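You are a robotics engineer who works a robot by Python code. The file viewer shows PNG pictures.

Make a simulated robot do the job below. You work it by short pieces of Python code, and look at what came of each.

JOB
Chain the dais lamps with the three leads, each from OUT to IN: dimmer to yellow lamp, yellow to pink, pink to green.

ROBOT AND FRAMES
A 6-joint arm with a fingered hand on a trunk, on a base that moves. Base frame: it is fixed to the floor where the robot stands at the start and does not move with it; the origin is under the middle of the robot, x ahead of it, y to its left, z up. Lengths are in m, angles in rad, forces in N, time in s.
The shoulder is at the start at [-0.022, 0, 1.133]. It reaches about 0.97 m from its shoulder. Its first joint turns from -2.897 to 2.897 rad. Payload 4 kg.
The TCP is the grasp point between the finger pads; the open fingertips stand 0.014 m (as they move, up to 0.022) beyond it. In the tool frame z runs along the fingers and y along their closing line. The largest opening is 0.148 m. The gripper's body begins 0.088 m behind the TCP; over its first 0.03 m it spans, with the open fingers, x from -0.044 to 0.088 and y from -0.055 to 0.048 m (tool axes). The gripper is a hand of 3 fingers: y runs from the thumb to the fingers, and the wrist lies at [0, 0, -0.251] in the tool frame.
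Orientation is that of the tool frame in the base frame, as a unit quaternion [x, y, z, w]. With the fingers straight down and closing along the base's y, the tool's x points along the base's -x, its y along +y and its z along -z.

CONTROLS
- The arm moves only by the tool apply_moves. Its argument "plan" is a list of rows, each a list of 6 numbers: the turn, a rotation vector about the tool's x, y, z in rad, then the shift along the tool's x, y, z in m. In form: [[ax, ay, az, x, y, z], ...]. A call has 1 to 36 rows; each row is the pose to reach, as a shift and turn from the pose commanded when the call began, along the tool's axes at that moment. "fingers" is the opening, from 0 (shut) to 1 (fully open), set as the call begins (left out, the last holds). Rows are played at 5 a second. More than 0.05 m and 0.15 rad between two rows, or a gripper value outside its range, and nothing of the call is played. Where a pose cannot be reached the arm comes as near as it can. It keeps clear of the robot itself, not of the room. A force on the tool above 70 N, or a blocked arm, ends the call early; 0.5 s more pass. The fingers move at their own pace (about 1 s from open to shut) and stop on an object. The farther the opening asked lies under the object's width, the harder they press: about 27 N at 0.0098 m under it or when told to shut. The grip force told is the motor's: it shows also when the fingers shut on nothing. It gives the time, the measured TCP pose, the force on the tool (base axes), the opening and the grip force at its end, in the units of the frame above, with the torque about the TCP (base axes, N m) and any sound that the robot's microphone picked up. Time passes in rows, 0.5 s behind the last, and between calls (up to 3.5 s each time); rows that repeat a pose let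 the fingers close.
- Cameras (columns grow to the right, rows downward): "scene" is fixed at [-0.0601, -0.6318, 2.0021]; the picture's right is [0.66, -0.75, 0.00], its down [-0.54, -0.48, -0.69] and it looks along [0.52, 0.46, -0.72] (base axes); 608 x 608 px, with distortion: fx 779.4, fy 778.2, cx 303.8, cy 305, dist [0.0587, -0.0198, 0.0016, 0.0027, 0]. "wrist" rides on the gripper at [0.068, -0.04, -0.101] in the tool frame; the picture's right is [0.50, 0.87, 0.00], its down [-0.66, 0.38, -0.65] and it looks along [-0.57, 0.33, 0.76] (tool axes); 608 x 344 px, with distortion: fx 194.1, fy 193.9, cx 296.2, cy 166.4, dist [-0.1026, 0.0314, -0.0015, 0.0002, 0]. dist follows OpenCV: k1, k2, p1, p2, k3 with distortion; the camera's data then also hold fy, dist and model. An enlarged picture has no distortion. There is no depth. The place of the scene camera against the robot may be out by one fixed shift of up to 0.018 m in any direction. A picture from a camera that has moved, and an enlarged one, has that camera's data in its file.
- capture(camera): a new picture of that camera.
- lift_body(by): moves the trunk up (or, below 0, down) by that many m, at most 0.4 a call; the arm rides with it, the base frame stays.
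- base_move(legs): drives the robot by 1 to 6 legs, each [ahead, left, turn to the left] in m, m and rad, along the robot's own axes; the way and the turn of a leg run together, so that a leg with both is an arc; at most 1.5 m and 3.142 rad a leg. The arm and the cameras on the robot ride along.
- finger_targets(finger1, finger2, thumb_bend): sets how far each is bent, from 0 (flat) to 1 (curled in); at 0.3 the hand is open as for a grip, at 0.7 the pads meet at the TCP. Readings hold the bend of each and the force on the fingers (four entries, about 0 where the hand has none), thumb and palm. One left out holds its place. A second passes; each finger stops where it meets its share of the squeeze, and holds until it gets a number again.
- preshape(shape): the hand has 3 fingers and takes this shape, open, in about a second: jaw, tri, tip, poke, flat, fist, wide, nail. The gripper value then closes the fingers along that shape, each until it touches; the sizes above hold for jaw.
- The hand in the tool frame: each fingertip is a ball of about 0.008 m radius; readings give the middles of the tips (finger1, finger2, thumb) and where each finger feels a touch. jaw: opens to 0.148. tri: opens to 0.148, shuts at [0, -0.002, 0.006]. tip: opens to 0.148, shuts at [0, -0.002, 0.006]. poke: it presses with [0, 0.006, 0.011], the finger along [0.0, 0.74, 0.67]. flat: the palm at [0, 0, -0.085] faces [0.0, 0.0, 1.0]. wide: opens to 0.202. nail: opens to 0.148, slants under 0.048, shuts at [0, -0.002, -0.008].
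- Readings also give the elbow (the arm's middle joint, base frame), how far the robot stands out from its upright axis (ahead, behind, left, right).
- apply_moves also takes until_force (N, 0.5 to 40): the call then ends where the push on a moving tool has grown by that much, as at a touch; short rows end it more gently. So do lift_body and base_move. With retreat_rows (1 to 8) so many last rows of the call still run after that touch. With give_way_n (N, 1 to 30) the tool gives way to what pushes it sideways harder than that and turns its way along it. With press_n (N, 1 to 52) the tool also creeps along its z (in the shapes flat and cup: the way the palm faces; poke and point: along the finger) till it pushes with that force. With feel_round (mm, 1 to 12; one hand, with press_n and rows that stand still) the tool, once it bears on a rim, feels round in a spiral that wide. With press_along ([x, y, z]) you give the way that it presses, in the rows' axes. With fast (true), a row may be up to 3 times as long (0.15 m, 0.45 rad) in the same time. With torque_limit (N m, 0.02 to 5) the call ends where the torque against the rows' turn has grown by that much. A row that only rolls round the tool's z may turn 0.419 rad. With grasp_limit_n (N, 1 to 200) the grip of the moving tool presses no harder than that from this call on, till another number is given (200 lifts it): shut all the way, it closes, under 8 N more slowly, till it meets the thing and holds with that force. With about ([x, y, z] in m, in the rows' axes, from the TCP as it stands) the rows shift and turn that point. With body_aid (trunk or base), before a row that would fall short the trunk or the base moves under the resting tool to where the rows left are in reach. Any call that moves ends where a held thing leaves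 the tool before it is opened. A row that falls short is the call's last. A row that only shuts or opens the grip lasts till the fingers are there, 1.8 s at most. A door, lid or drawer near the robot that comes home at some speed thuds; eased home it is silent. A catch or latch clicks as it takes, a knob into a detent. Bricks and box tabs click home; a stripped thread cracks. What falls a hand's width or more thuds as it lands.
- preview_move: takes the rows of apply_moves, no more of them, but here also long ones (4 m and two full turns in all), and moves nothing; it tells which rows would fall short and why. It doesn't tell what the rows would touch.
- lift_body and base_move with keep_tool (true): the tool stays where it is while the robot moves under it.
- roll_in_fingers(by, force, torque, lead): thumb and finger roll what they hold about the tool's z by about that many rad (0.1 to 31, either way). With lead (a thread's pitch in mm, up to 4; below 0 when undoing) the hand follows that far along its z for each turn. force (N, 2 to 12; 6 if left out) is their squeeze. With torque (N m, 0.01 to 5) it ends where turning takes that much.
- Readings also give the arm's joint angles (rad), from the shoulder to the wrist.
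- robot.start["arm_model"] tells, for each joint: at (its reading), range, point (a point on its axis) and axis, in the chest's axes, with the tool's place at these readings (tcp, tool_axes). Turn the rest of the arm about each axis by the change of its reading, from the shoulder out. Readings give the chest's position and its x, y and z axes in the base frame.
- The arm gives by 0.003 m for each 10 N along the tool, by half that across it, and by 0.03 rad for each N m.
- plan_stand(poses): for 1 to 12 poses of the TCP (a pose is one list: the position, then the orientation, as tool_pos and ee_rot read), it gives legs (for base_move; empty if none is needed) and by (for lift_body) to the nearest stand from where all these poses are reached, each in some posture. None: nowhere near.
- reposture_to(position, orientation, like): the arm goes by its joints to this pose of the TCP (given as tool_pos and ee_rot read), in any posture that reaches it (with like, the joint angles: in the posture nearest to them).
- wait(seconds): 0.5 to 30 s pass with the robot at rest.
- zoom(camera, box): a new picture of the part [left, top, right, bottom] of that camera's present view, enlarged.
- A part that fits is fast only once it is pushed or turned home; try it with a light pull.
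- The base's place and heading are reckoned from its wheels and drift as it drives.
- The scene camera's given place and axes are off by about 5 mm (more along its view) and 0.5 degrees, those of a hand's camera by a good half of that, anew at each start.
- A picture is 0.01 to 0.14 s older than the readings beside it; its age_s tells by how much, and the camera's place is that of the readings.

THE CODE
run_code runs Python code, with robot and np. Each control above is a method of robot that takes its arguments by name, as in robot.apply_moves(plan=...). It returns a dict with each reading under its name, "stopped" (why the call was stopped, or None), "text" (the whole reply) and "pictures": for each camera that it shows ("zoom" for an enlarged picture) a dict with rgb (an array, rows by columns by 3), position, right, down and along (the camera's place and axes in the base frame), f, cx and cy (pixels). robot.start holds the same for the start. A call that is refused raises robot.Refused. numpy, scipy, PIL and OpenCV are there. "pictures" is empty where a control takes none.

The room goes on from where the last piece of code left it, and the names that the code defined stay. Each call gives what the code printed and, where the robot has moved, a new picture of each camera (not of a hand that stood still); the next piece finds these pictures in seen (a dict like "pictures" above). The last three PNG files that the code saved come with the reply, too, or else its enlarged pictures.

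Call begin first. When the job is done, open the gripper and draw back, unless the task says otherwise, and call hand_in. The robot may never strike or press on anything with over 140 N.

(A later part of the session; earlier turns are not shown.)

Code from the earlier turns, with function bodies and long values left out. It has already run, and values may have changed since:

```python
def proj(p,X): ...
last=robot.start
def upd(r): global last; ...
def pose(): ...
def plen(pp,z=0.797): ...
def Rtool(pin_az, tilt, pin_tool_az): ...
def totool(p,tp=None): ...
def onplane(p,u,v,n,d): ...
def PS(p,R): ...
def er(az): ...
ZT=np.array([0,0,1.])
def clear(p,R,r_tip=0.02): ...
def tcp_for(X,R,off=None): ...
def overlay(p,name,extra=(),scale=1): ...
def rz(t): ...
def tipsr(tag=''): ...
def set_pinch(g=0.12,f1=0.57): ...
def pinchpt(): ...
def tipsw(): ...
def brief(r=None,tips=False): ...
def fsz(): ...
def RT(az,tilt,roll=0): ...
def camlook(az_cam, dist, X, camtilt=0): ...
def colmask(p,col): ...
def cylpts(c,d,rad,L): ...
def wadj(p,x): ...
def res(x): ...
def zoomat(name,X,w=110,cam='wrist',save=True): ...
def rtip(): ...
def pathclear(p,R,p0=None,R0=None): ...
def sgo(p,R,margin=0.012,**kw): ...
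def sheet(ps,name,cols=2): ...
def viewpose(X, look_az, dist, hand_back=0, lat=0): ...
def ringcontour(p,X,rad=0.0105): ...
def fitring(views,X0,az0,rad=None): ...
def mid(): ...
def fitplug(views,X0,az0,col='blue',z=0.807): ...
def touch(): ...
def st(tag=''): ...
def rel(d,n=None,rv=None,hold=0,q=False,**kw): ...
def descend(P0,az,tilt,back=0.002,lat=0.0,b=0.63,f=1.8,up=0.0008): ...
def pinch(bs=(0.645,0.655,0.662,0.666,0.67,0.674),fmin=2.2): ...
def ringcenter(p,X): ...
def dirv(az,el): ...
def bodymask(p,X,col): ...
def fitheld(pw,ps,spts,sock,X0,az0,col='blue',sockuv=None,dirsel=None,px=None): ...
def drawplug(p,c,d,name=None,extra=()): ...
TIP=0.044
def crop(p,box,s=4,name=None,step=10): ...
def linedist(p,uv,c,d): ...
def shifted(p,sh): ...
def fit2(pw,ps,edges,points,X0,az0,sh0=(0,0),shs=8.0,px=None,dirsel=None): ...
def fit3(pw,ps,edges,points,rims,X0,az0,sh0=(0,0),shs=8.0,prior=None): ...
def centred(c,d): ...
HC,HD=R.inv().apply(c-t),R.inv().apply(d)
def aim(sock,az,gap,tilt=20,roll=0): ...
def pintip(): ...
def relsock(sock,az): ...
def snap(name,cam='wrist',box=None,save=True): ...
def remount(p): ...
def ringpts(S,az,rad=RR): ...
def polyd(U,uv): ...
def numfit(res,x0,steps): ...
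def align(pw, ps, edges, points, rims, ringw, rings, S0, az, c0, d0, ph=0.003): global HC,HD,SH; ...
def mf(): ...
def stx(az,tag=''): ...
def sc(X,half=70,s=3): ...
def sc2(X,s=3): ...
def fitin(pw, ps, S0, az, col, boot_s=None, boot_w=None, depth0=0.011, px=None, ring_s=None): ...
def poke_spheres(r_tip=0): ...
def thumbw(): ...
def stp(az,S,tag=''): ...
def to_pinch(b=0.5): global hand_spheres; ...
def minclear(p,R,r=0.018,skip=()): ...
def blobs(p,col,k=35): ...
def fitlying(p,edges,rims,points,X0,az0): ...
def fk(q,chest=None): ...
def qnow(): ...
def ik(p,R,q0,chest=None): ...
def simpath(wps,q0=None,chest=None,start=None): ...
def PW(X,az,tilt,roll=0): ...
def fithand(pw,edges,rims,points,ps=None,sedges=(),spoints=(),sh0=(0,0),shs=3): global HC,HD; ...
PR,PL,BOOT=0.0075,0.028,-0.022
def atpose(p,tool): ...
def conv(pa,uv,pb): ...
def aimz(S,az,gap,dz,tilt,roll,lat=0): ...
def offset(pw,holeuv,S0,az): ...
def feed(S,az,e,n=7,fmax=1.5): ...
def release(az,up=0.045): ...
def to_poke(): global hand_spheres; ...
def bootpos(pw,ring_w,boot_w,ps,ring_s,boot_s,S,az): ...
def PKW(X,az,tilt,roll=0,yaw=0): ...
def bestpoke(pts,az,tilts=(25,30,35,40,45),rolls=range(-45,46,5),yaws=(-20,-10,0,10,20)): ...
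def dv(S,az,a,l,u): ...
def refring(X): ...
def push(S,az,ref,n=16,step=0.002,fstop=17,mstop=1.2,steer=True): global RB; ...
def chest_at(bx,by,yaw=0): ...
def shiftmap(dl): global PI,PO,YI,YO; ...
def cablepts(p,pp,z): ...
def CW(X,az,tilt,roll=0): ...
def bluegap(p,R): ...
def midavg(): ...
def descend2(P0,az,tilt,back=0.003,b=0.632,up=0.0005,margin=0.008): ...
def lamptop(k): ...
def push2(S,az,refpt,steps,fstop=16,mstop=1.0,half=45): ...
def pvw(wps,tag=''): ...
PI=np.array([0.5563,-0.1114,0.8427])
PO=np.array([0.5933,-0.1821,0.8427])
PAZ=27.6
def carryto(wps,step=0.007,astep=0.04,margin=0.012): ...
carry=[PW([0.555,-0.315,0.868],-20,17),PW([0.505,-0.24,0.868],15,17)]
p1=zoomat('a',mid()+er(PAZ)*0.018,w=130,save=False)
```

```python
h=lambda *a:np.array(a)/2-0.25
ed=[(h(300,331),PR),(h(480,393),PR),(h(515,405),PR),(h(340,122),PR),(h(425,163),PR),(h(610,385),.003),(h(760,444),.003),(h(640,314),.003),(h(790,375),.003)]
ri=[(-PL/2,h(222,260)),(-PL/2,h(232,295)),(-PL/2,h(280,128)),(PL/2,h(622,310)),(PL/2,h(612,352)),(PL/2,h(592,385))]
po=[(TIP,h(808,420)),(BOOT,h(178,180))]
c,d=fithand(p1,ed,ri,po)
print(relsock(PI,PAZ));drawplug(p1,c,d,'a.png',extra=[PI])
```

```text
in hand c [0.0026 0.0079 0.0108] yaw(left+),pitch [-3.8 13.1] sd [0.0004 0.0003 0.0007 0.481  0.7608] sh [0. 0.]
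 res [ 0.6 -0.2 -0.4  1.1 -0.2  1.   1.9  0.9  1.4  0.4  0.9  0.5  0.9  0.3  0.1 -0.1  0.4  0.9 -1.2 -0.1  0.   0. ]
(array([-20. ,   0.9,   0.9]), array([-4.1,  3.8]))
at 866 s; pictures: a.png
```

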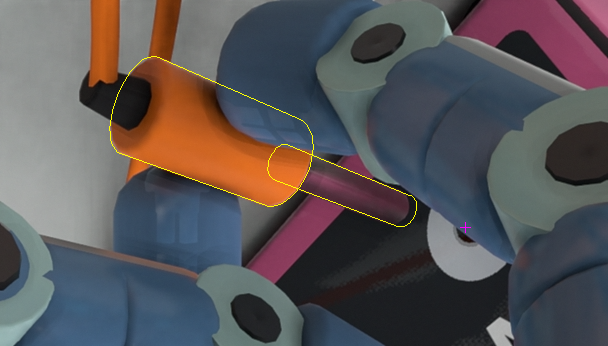

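```python
w=[PW(dv(PI,PAZ,-0.068,-0.04,0.012),-25,12)]
simpath(w);pvw(w)
carryto(w,step=0.006,margin=0.012)
upd(robot.wait(seconds=0.6))
p1=zoomat('a',mid()+er(-25)*0.012,w=120,save=False);crop(p1,(0,0,608,344),2,'a.png')
ps=zoomat('s',mid()+er(-25)*0.015,w=102,cam='scene',save=False);crop(ps,(154,154,454,454),3,'s.png')
```

```text
[ 0.506 -0.174  0.859] q [ 0.62  0.04  2.32  0.35  0.43 -0.47] min|q5| 0.43 err 0.000 margin 0.24 j3 clear (0.0207, 'pink', 'f1', np.float64(1.0))
 4 every row is in reach
[ 0.506 -0.174  0.859] [2.6, 2.6] [0.1, -0.2, -0.1] [[0.0099, 0.0073, 0.0077], [-0.0044, 0.0068, 0.0073], -]
at 871 s; pictures: scene, wrist, a.png, s.png
```

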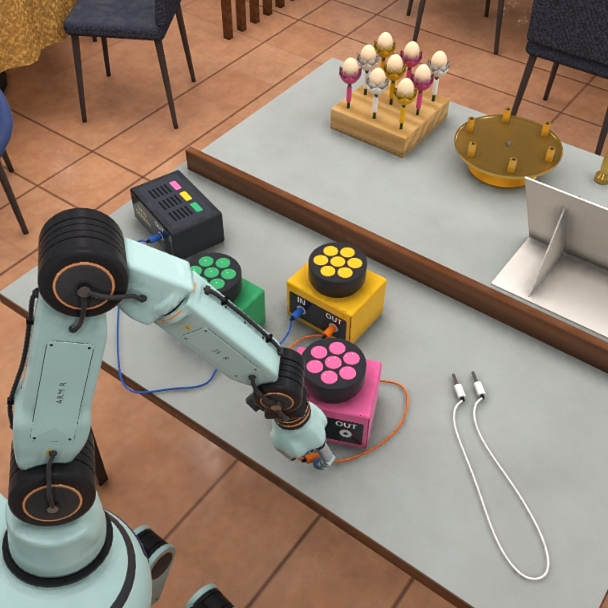

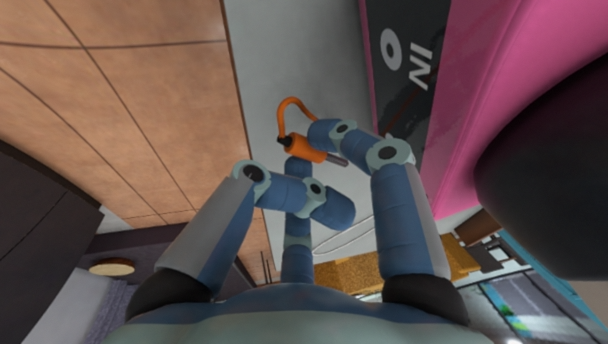

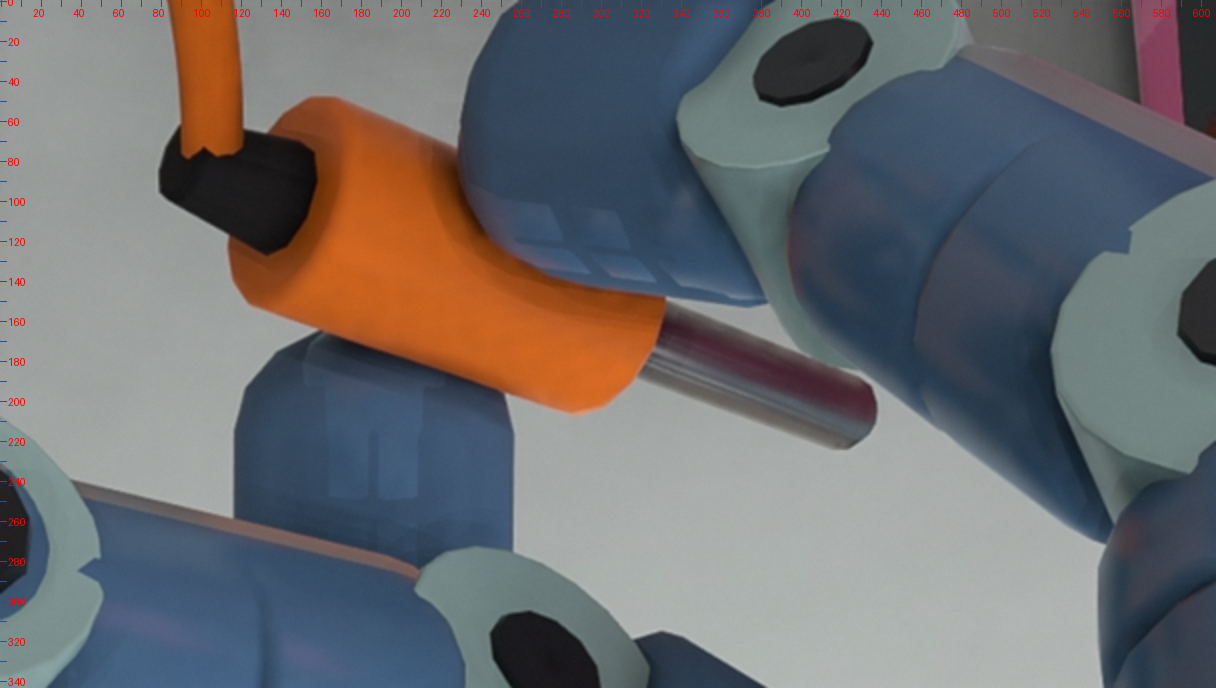

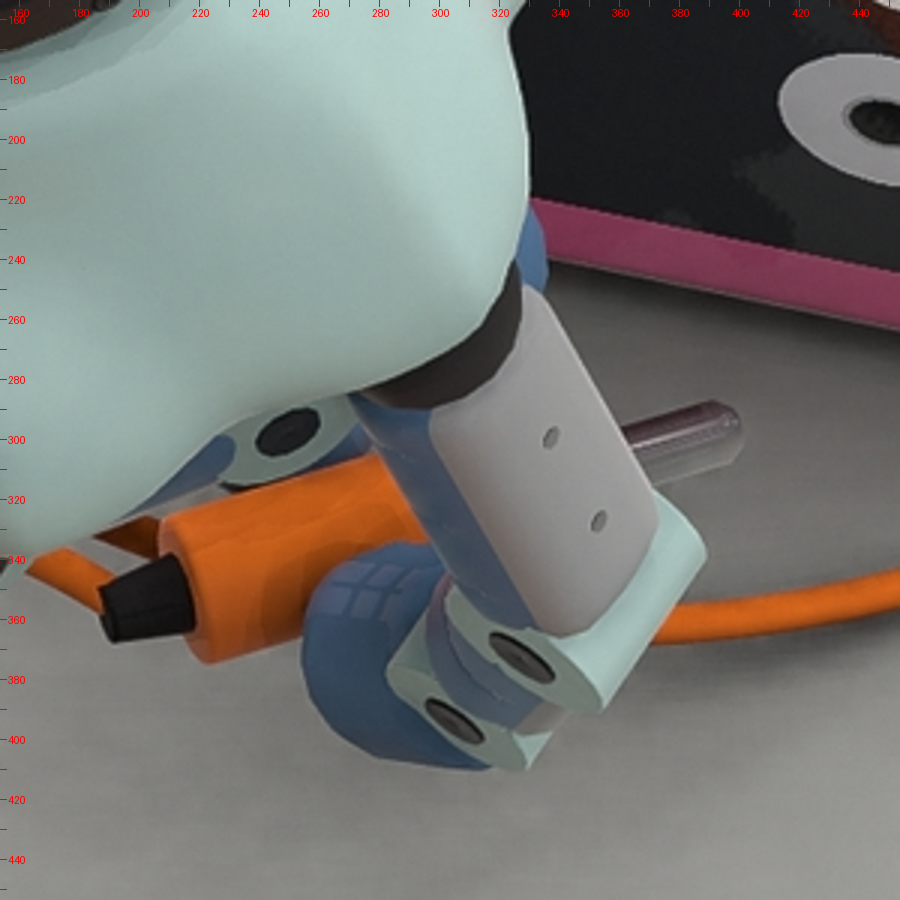

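```python
g=lambda *a:np.array(a)/3+154-0.333
ed=[(h(260,306),PR),(h(480,384),PR),(h(550,408),PR),(h(345,102),PR),(h(450,145),PR),(h(650,382),.003),(h(820,444),.003),(h(680,306),.003),(h(800,350),.003)]
ri=[(-PL/2,h(229,252)),(-PL/2,h(236,286)),(-PL/2,h(287,112)),(PL/2,h(665,305)),(PL/2,h(655,346)),(PL/2,h(626,389))]
po=[(TIP,h(870,418)),(BOOT,h(180,165))]
se=[(g(180,511),PR),(g(370,455),PR),(g(215,663),PR),(g(300,639),PR),(g(625,427),.003),(g(710,401),.003),(g(660,486),.003),(g(725,465),.003)]
sp=[(TIP,g(744,427)),(BOOT,g(108,615))]
sh0=ringcenter(ps,PO)-proj(ps,PO);print(sh0)
c,d=fithand(p1,ed,ri,po,ps,se,sp,sh0=sh0,shs=4)
drawplug(p1,c,d,'a.png');print(pose()[0])
```

```text
[9.5216 3.0207]
in hand c [0.0024 0.008  0.0112] yaw(left+),pitch [-3.6 14. ] sd [0.0003 0.0002 0.0005 0.1748 0.275 ] sh [3.5 6.8]
 res [-1.   0.   0.1 -0.5 -0.1  0.9  1.   0.2  1.5  0.5  0.8  0.8  0.8  0.3  0.4 -1.   0.2  1.1 -0.8 -0.1 -0.1 -0.6 -0.2  0.4  0.6  0.9  0.4 -0.3 -0.3  0.8 -0.4
 -0.3 -1.5  0.9]
[ 0.5075 -0.1742  0.858 ]
at 871 s; pictures: a.png
```

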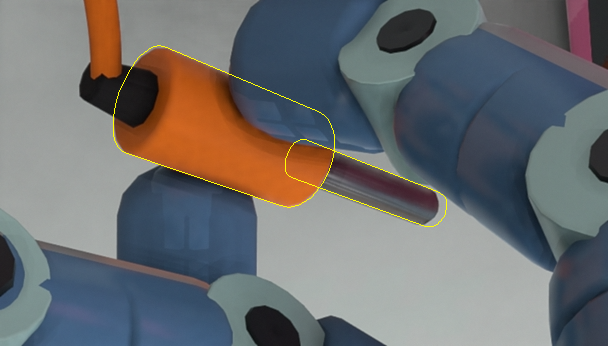

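```python
carryto([aimz(PI,PAZ,0.022,0.002,15,0),aimz(PI,PAZ,0.008,0,15,0)],step=0.005)
upd(robot.wait(seconds=0.6))
p1=zoomat('a',PI-er(PAZ)*0.025,w=120,save=False);t,R=p1['tool']
crop(drawplug(p1,t+R.apply(HC),R.apply(HD),extra=[PI]),(0,0,608,344),2,'a.png');print(relsock(PI,PAZ))
```

```text
[ 0.49  -0.149  0.854] [2.5, 2.6] [0.8, -0.7, 0.0] [[0.0102, 0.008, 0.0084], [-0.0048, 0.0083, 0.0069], -]
[ 0.503 -0.143  0.852] [2.5, 2.6] [0.2, 0.4, 0.7] [[0.0107, 0.008, 0.0084], [-0.0047, 0.0083, 0.0068], -]
(array([-7.8,  0.7,  2.1]), array([0.1, 0.3]))
at 878 s; pictures: scene, wrist, a.png
```

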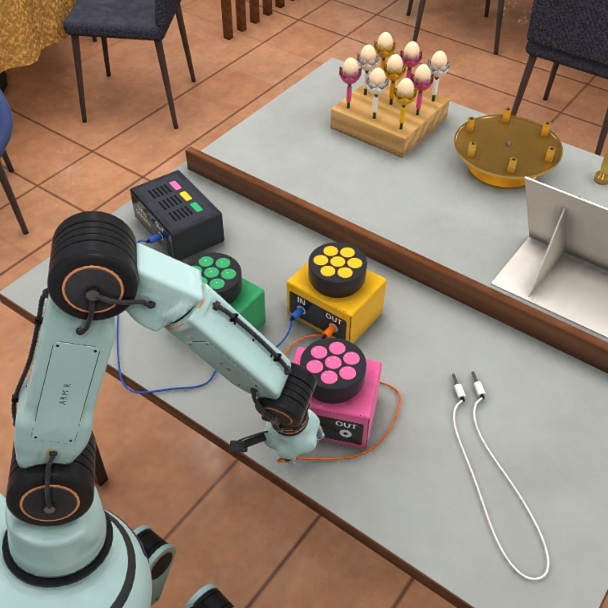

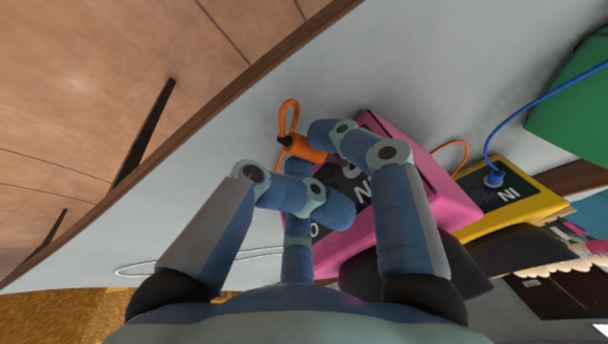

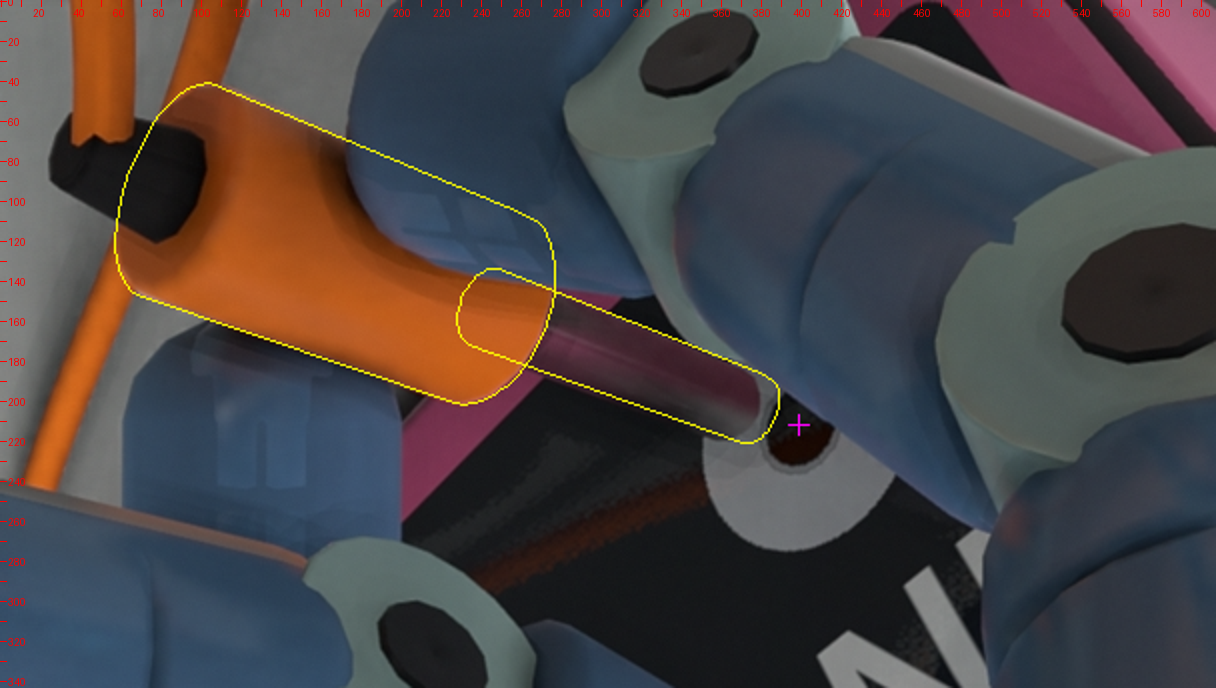

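```python
e=offset(p1,h(801,429),PI,PAZ)
ims=feed(PI,PAZ,e,n=8)
```

```text
tip-socket [-8.5  1.   1.5] S-S0 [0.2 0.1 0.3]
-3 F(fwd,left,up) [ 0.2  0.1 -0.1] tips [[0.0164, 0.0074, 0.007], [-0.011, 0.0081, 0.0053]] ff [2.4, 2.7] [[0.0091, 0.0081, 0.008], [-0.0049, 0.0079, 0.0067], -]  []
0 F(fwd,left,up) [-0.1  0.4 -0.1] tips [[0.0164, 0.0074, 0.007], [-0.011, 0.0081, 0.0053]] ff [2.5, 2.7] [[0.0105, 0.008, 0.008], [-0.0051, 0.0078, 0.0073], -]  []
      (array([ 0.6, -0.4, -0.6]), array([0.1, 0.3]))
1 F(fwd,left,up) [ 0.  -0.1 -0.3] tips [[0.0164, 0.0074, 0.007], [-0.011, 0.0081, 0.0053]] ff [2.4, 2.6] [[0.0103, 0.0086, 0.0087], [-0.0047, 0.0084, 0.0079], -]  []
      (array([4.7, 0.4, 0.5]), array([0.1, 0.3]))
2 F(fwd,left,up) [ 0.4 -0.1 -0.2] tips [[0.0164, 0.0074, 0.007], [-0.011, 0.0081, 0.0053]] ff [2.5, 2.5] [[0.01, 0.0074, 0.0077], [-0.0044, 0.0076, 0.0072], -]  []
      (array([ 6. , -1.5,  0.1]), array([0.1, 0.3]))
3 F(fwd,left,up) [ 0.2 -0.3 -0.2] tips [[0.0164, 0.0074, 0.007], [-0.011, 0.0081, 0.0053]] ff [2.6, 2.5] [[0.0098, 0.0084, 0.0073], [-0.0053, 0.0075, 0.0072], -]  []
      (array([ 8.1,  0.6, -1.7]), array([0.1, 0.3]))
4 F(fwd,left,up) [-0.1  0.2  0. ] tips [[0.0164, 0.0074, 0.007], [-0.011, 0.0081, 0.0053]] ff [2.5, 2.5] [[0.0099, 0.007, 0.0074], [-0.0044, 0.0084, 0.007], -]  []
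      (array([11. , -1.9,  0.5]), array([0.1, 0.3]))
5 F(fwd,left,up) [-1.5  0.1  0.2] tips [[0.0164, 0.0074, 0.007], [-0.0097, 0.0082, 0.0049]] ff [2.6, 2.5] [[0.0103, 0.0069, 0.0083], [-0.0043, 0.0083, 0.007], -]  []
      (array([12.6, -0.8,  0.4]), array([0.1, 0.3]))
6 F(fwd,left,up) [-2.1 -0.1  0.3] tips [[0.0164, 0.0074, 0.007], [-0.0104, 0.0071, 0.0052]] ff [2.4, 2.3] [[0.0095, 0.0071, 0.0083], [-0.004, 0.0055, 0.0079], -]  []
      (array([16.1, -1.4, -0.2]), array([0.1, 0.3]))
at 890 s; pictures: scene, wrist, g.png
```

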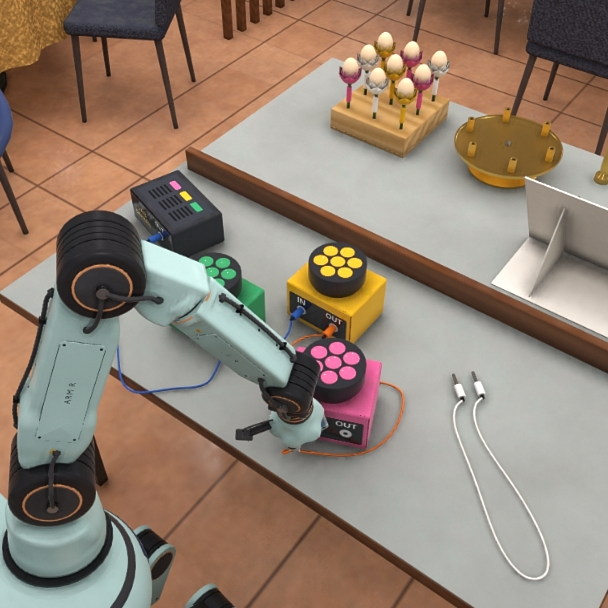

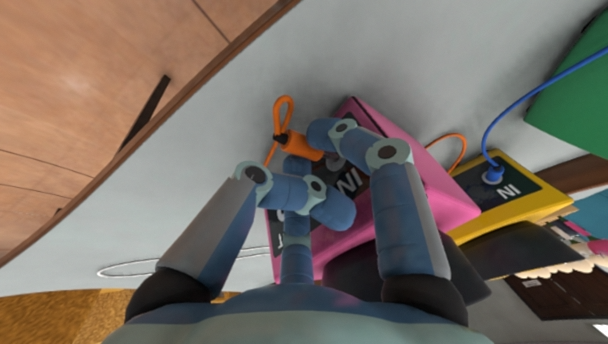

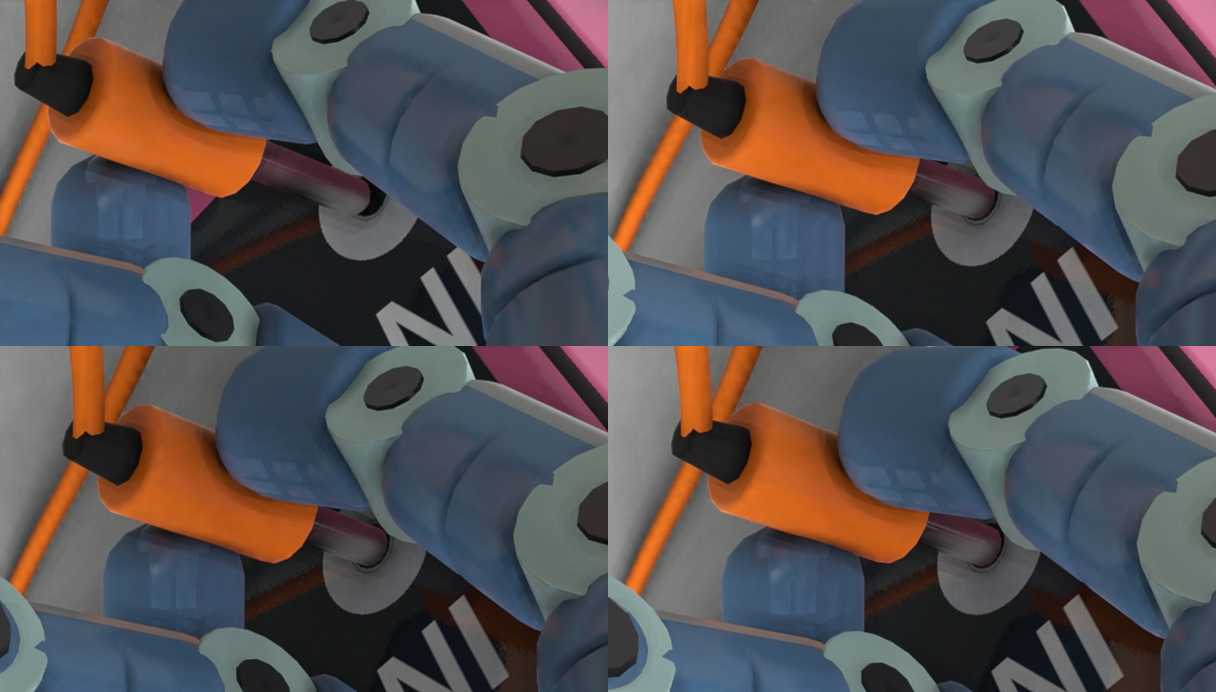

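```python
release(PAZ)
p1=zoomat('a',PI-er(PAZ)*0.03,w=120,save=False);crop(p1,(0,0,608,344),2,'a.png')
```

```text
ease F(fwd,left,up) [-0.6  0.   0.1] tips [[0.0164, 0.0074, 0.007], [-0.0104, 0.0071, 0.0052]] ff [2.6, 2.5] [[0.0106, 0.0071, 0.0077], [-0.0035, 0.0072, 0.0069], -]  []
0.648 F(fwd,left,up) [-0.2  0.   0.2] tips [[0.0171, 0.0097, 0.0055], [-0.0169, 0.0097, 0.0061]] ff [0.0, 0.0]   []
0.625 F(fwd,left,up) [-0.2  0.1  0.2] tips [[0.02, 0.012, 0.0058], [-0.0202, 0.0112, 0.005]] ff [0.1, 0.1]   []
{'pink': (0.0259, 'f2')}
at 896 s; pictures: scene, wrist, a.png
```

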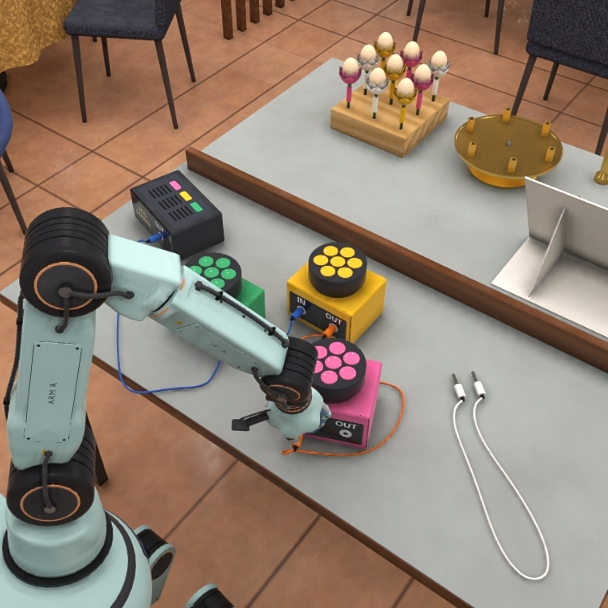

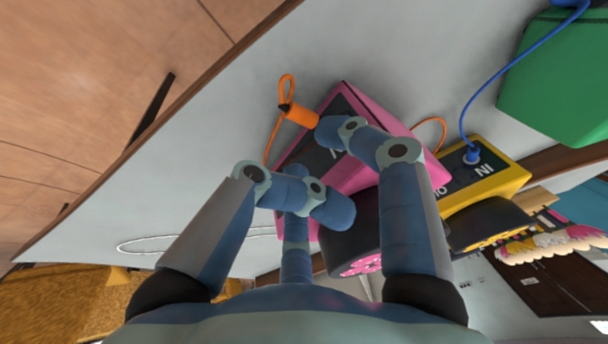

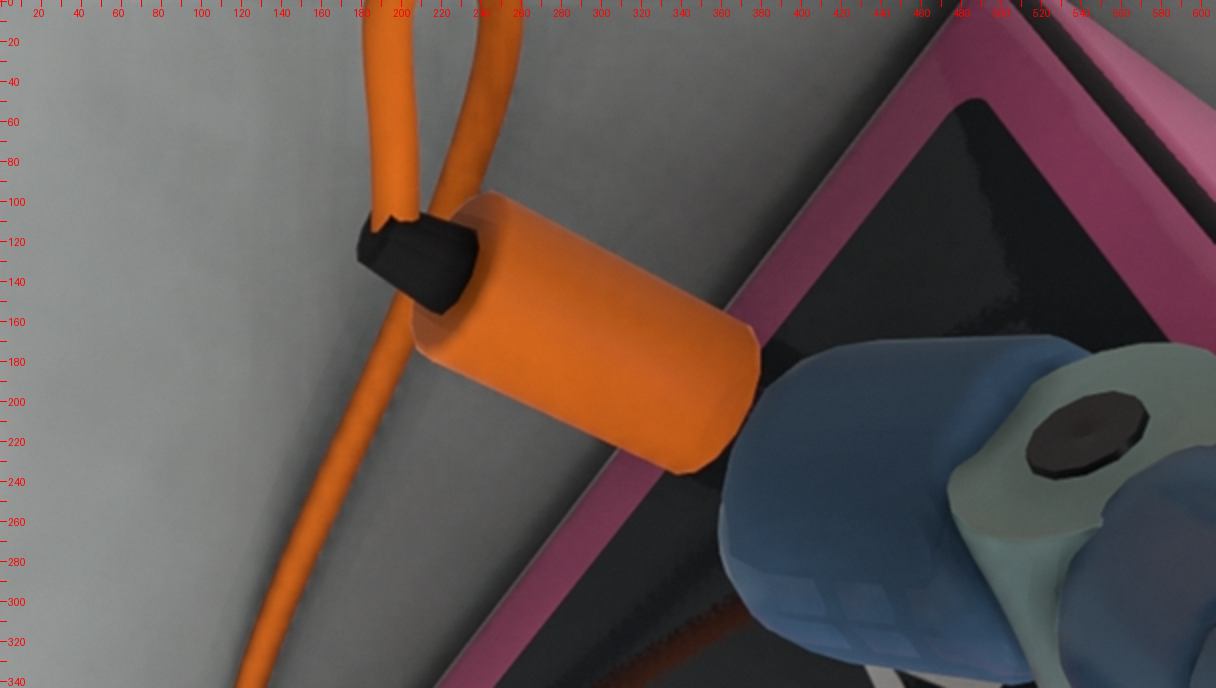

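```python
t,R=pose();rel(ZT*(0.99-t[2]),n=8,hold=1,q=True);print(clear(*pose(),0.023))
to_poke()
pts=[dv(PI,PAZ,-0.067,0,-0.001),dv(PI,PAZ,-0.041,0,-0.001)]
bestpoke(pts,PAZ,tilts=(25,30,35))
for tl,ro,ya in[(25,0,0),(30,0,0),(32,0,0),(30,10,0),(30,-10,0),(35,-10,0),(35,10,0)]:
    w=[PKW(pts[0]+ZT*0.06,PAZ,tl,ro,ya),PKW(pts[0],PAZ,tl,ro,ya),PKW(pts[1],PAZ,tl,ro,ya)];pvw(w,(tl,ro,ya,minclear(*w[2])))
```

```text
{}
[[0.0163, 0.0088, -0.0321], [-0.0157, 0.0098, -0.0317], [0.0002, -0.0004, 0.006]]
25 [((0.0283, 'pink', 'f2'), -45, 20), ((0.0283, 'pink', 'f1'), 45, -20), ((0.0274, 'pink', 'f2'), -45, 10)]
30 [((0.0315, 'pink', 'f2'), -45, 20), ((0.0315, 'pink', 'f1'), 45, -20), ((0.031, 'pink', 'f2'), -45, 10)]
35 [((0.0327, 'pink', 'th'), 45, -20), ((0.0327, 'pink', 'th'), 40, -20), ((0.0327, 'pink', 'th'), -40, 20)]
(25, 0, 0, (0.0253, 'pink', 'f2')) 3 every row is in reach
(30, 0, 0, (0.0303, 'pink', 'f2')) 3 every row is in reach
(32, 0, 0, (0.0319, 'pink', 'f2')) 4 every row is in reach
(30, 10, 0, (0.0303, 'pink', 'f2')) 4 every row is in reach
(30, -10, 0, (0.0304, 'pink', 'f2')) 4 every row is in reach
(35, -10, 0, (0.0326, 'pink', 'th')) 4 every row is in reach
(35, 10, 0, (0.0326, 'pink', 'th')) 4 every row is in reach
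at 903 s; pictures: scene, wrist
```

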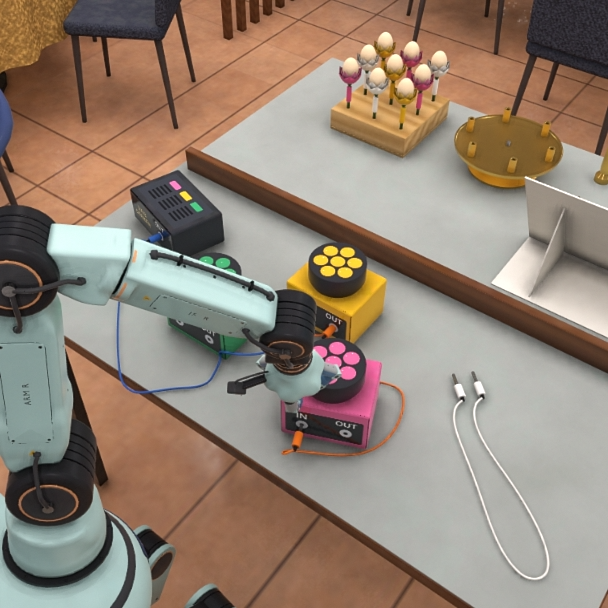

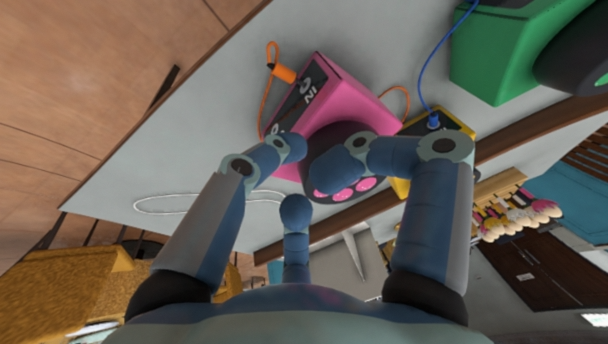

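```python
p1=zoomat('a',PI-er(PAZ)*0.028,w=100,save=False)
ps=zoomat('s',PI-er(PAZ)*0.028,w=102,cam='scene',save=False)
B0=dv(PI,PAZ,-0.055,0,0)
crop(drawplug(p1,dv(PI,PAZ,-0.033,0,0),er(PAZ),extra=[PI,B0]),(0,0,608,344),2,'a.png')
crop(drawplug(ps,dv(PI,PAZ,-0.033,0,0),er(PAZ),extra=[PI,B0]),(154,154,454,454),3,'s.png')
```

```text
at 903 s; pictures: a.png, s.png
```

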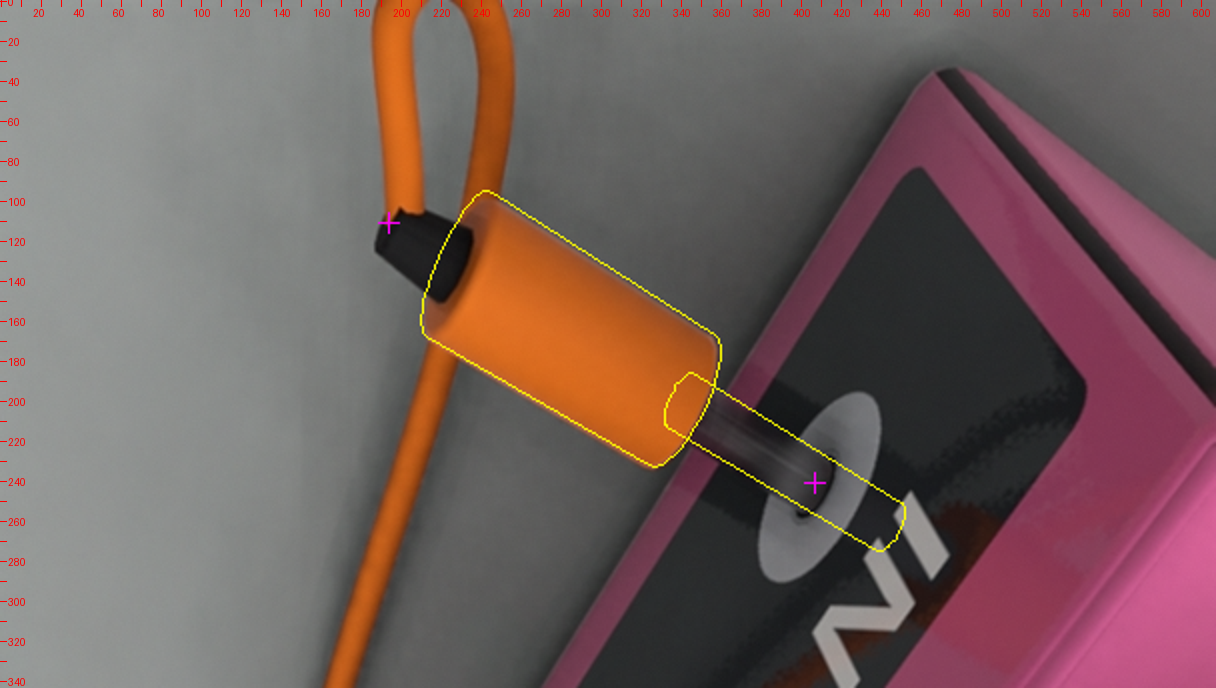

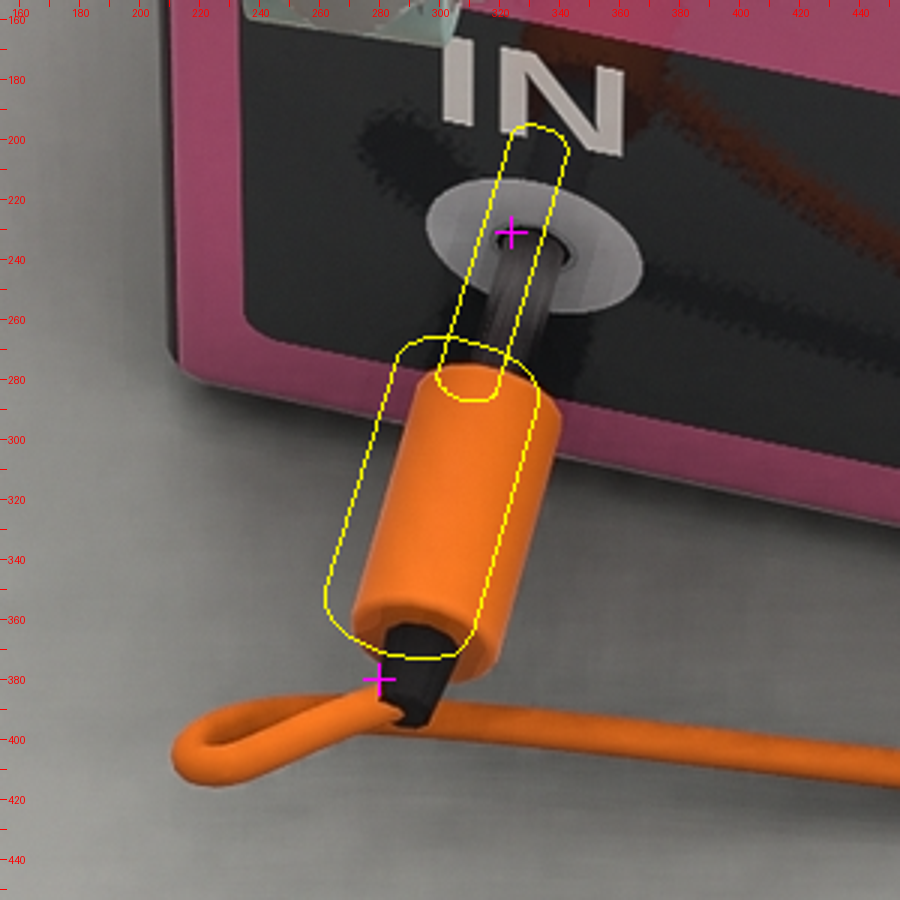

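```python
Bp=bootpos(p1,h(819,486),h(386,232),ps,g(534,246),g(407,713),PI,PAZ)
tl,ro=32,-5
sgo(*PKW(dv(PI,PAZ,-0.072,-0.007,0.06),PAZ,tl,ro),step=0.02)
sgo(*PKW(dv(PI,PAZ,-0.072,-0.007,-0.001),PAZ,tl,ro),step=0.008,hold=2,until_force=4);stp(PAZ,PI,'down')
sgo(*PKW(dv(PI,PAZ,-0.067,-0.0005,-0.001),PAZ,tl,ro),step=0.003,hold=3);stp(PAZ,PI,'lined')
p1=zoomat('a',PI-er(PAZ)*0.05,w=120)
ps=zoomat('s',lamptop('pink'),w=102,cam='scene')
```

```text
boot-socket [-55.   -1.1  -2.1] miss [0.0004 0.0004]
down F [ 0.3 -0.  -0.4] thumb-sock [-71.2  -5.1   0.2] tip [0.0002, -0.0004, 0.006] ff 0.1   []
lined F [0.1 0.2 0. ] thumb-sock [-68.2  -3.6   1.2] tip [0.0002, -0.0004, 0.006] ff 0.1   []
at 909 s; pictures: scene, wrist, a.png, s.png
```

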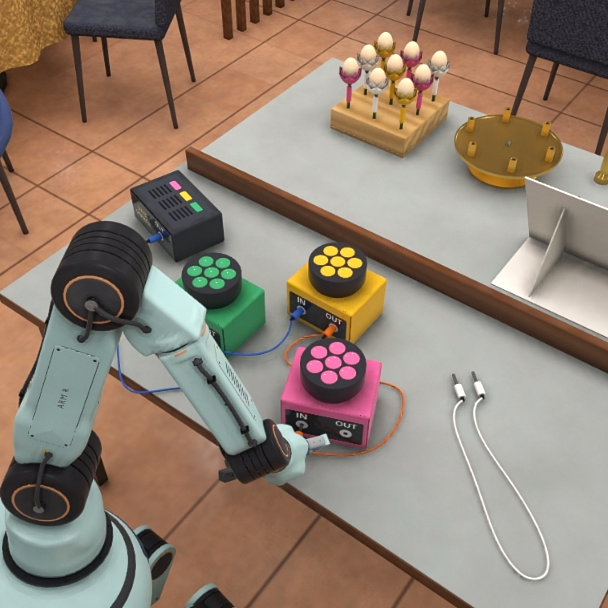

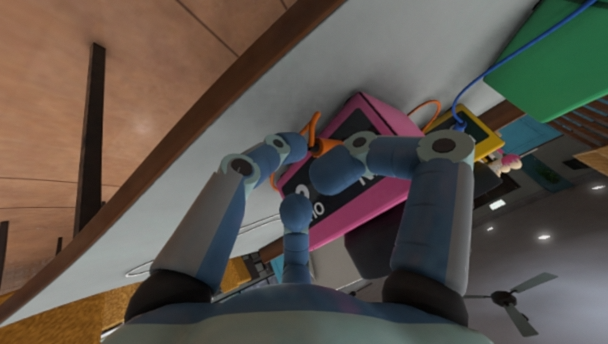

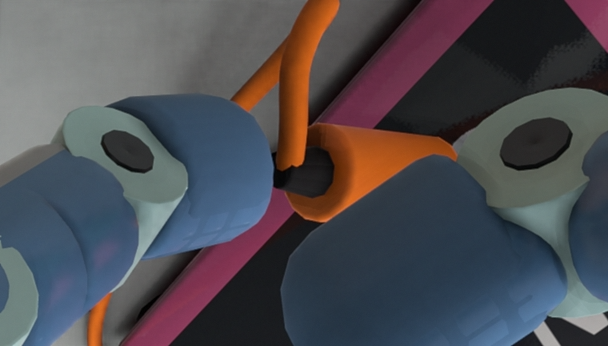

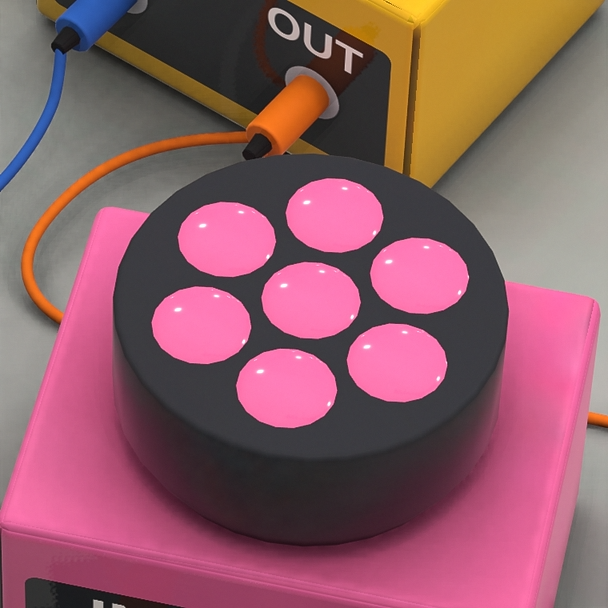

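```python
def thumbavg():
    ms=[]
    for i in range(3):
        t,R=snap('_',save=False)['tool'];ms.append(t+R.apply(np.array(last['fingertips'][2])))
    return np.mean(ms,0)
def lineup(S,az,a,l,u,n=2):
    for i in range(n):
        e=dv(S,az,a,l,u)-thumbavg();print('err',np.round(np.array([e@er(az),e@er(az+90),e[2]])*1000,1))
        if np.linalg.norm(e)<0.0009: break
        rel(e*0.8,n=2,hold=3,q=True,until_force=4)
    stp(az,S,'lined')
lineup(PI,PAZ,-0.067,-0.0008,-0.0013,3)
push2(PI,PAZ,lamptop('pink'),[0.0025]*11+[0.0012]*3)
p1=zoomat('a',PI-er(PAZ)*0.03,w=120)
```

```text
err [ 0.7  1.7 -2.2]
err [ 0.7  0.1 -0.7]
err [-0.1 -0.7  1.2]
lined F [-0.1  0.1 -0.2] thumb-sock [-66.9   0.1  -1.4] tip [0.0002, -0.0004, 0.006] ff 0.0   []
0 moved 0.0 (1.00) F [ 0.1 -0.1  0.1] thumb-sock [-64.2  -0.3  -0.5] tip [0.0002, -0.0004, 0.006] ff 0.1   []
1 moved 0.0 (1.00) F [-1.3 -0.   0.2] thumb-sock [-62.2  -0.   -2. ] tip [0.0002, -0.0004, 0.006] ff 0.2   []
2 moved 0.0 (1.00) F [-4.1  0.2  0.1] thumb-sock [-61.6  -0.1  -0.4] tip [0.0002, -0.0004, 0.006] ff 1.4 [-, -, [0.0, 0.0055, 0.0094]]  []
3 moved 0.0 (1.00) F [-2.6 -0.3  0.3] thumb-sock [-57.9  -1.   -0. ] tip [0.0, 0.0014, 0.0059] ff 1.0 [-, -, [0.0006, 0.0068, 0.0085]]  []
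4 moved 0.0 (1.00) F [-2.8 -0.2 -0.4] thumb-sock [-55.7  -0.1  -0.3] tip [0.0006, -0.0001, 0.0058] ff 1.2 [-, -, [0.0005, 0.0067, 0.0097]]  []
5 moved 0.0 (1.00) F [-5.   0.4 -0. ] thumb-sock [-55.7   1.2  -0.1] tip [0.0006, -0.0001, 0.0058] ff 2.2 [-, -, [-0.0002, 0.0051, 0.0108]]  []
6 moved 0.0 (1.00) F [-8.8  0.1  1.1] thumb-sock [-53.5  -1.   -0.6] tip [-0.0004, -0.001, 0.0057] ff 5.0 [-, -, [0.0006, 0.0041, 0.0093]]  []
7 moved 0.0 (1.00) F [-12.2   0.6   1. ] thumb-sock [-52.   -0.   -0.6] tip [-0.0004, -0.001, 0.0057] ff 6.8 [-, -, [-0.0006, 0.0042, 0.0093]]  []
8 moved 0.0 (1.00) F [-8.7  0.5 -0.5] thumb-sock [-46.1  -0.8  -0.1] tip [0.0002, 0.0003, 0.006] ff 4.6 [-, -, [0.0003, 0.0048, 0.0096]]  []
9 moved 0.0 (1.00) F [-9.5  0.2  0.5] thumb-sock [-45.1  -0.4  -0.7] tip [0.0002, 0.0003, 0.006] ff 5.3 [-, -, [0.0006, 0.0055, 0.0088]]  []
10 moved 0.0 (1.00) F [-9.3  0.6  0.6] thumb-sock [-42.3  -0.3   0.2] tip [0.0002, 0.0003, 0.006] ff 5.2 [-, -, [-0.0004, 0.0049, 0.0081]]  []
11 moved 0.0 (1.00) F [-9.5  0.3  0.3] thumb-sock [-41.3   0.2  -0.2] tip [0.0002, 0.0003, 0.006] ff 5.3 [-, -, [-0.0003, 0.0046, 0.0087]]  []
12 moved 0.0 (1.00) F [-10.5   0.1   0.7] thumb-sock [-40.5  -1.1   0.2] tip [0.0002, 0.0003, 0.006] ff 6.0 [-, -, [0.0004, 0.006, 0.0089]]  []
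13 moved 0.0 (1.00) F [-12.4  -0.6   0.7] thumb-sock [-41.7  -0.1   0.9] tip [-0.0003, -0.0015, 0.0052] ff 8.4 [-, -, [0.0006, 0.0039, 0.0091]]  []
at 933 s; pictures: scene, wrist, a.png
```

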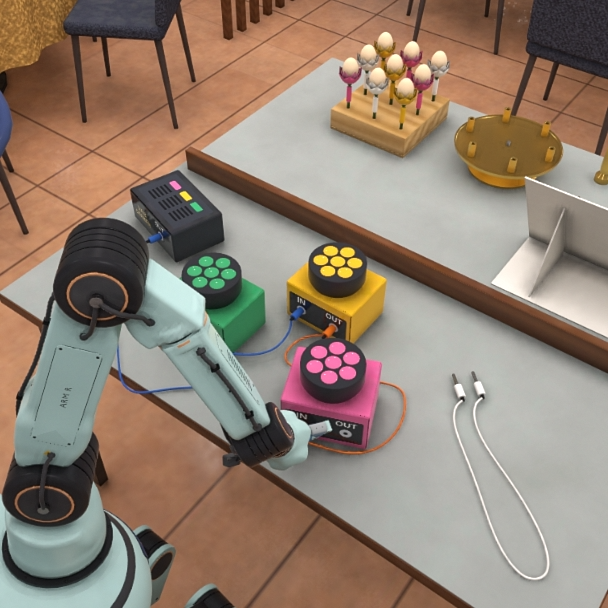

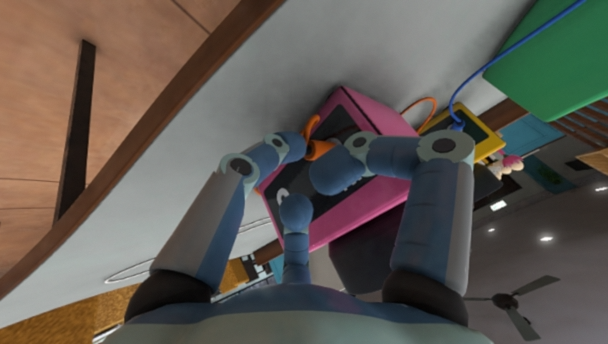

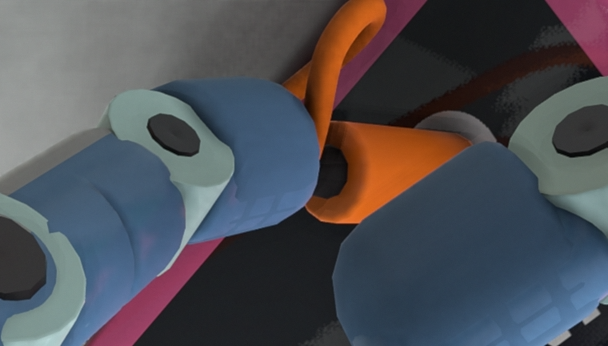

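```python
push2(PI,PAZ,lamptop('pink'),[0.0008]*2)
fw=er(PAZ)
rel(-fw*0.018,n=5,hold=1,q=True);stp(PAZ,PI,'back')
rel(ZT*0.05,n=6,hold=2,q=True,until_force=5)
p1=zoomat('a',PI-fw*0.015,w=110,save=False)
rel(ZT*0.06,n=5,hold=2,q=True,until_force=5)
p2=zoomat('b',PI-fw*0.015,w=100,save=False)
sheet([p1,p2],'g.png')
ps=zoomat('s',PI-fw*0.015,w=102,cam='scene')
```

```text
0 moved 0.0 (1.00) F [-16.5   0.2   0.8] thumb-sock [-42.3  -1.   -0.9] tip [-0.0003, -0.0015, 0.0052] ff 10.8 [-, -, [-0.0001, 0.0044, 0.0086]]  []
back F [0.2 0.4 0.2] thumb-sock [-51.5   0.3   1.7] tip [-0.0002, 0.0011, 0.0052] ff 0.1   []
at 942 s; pictures: scene, wrist, g.png, s.png
```

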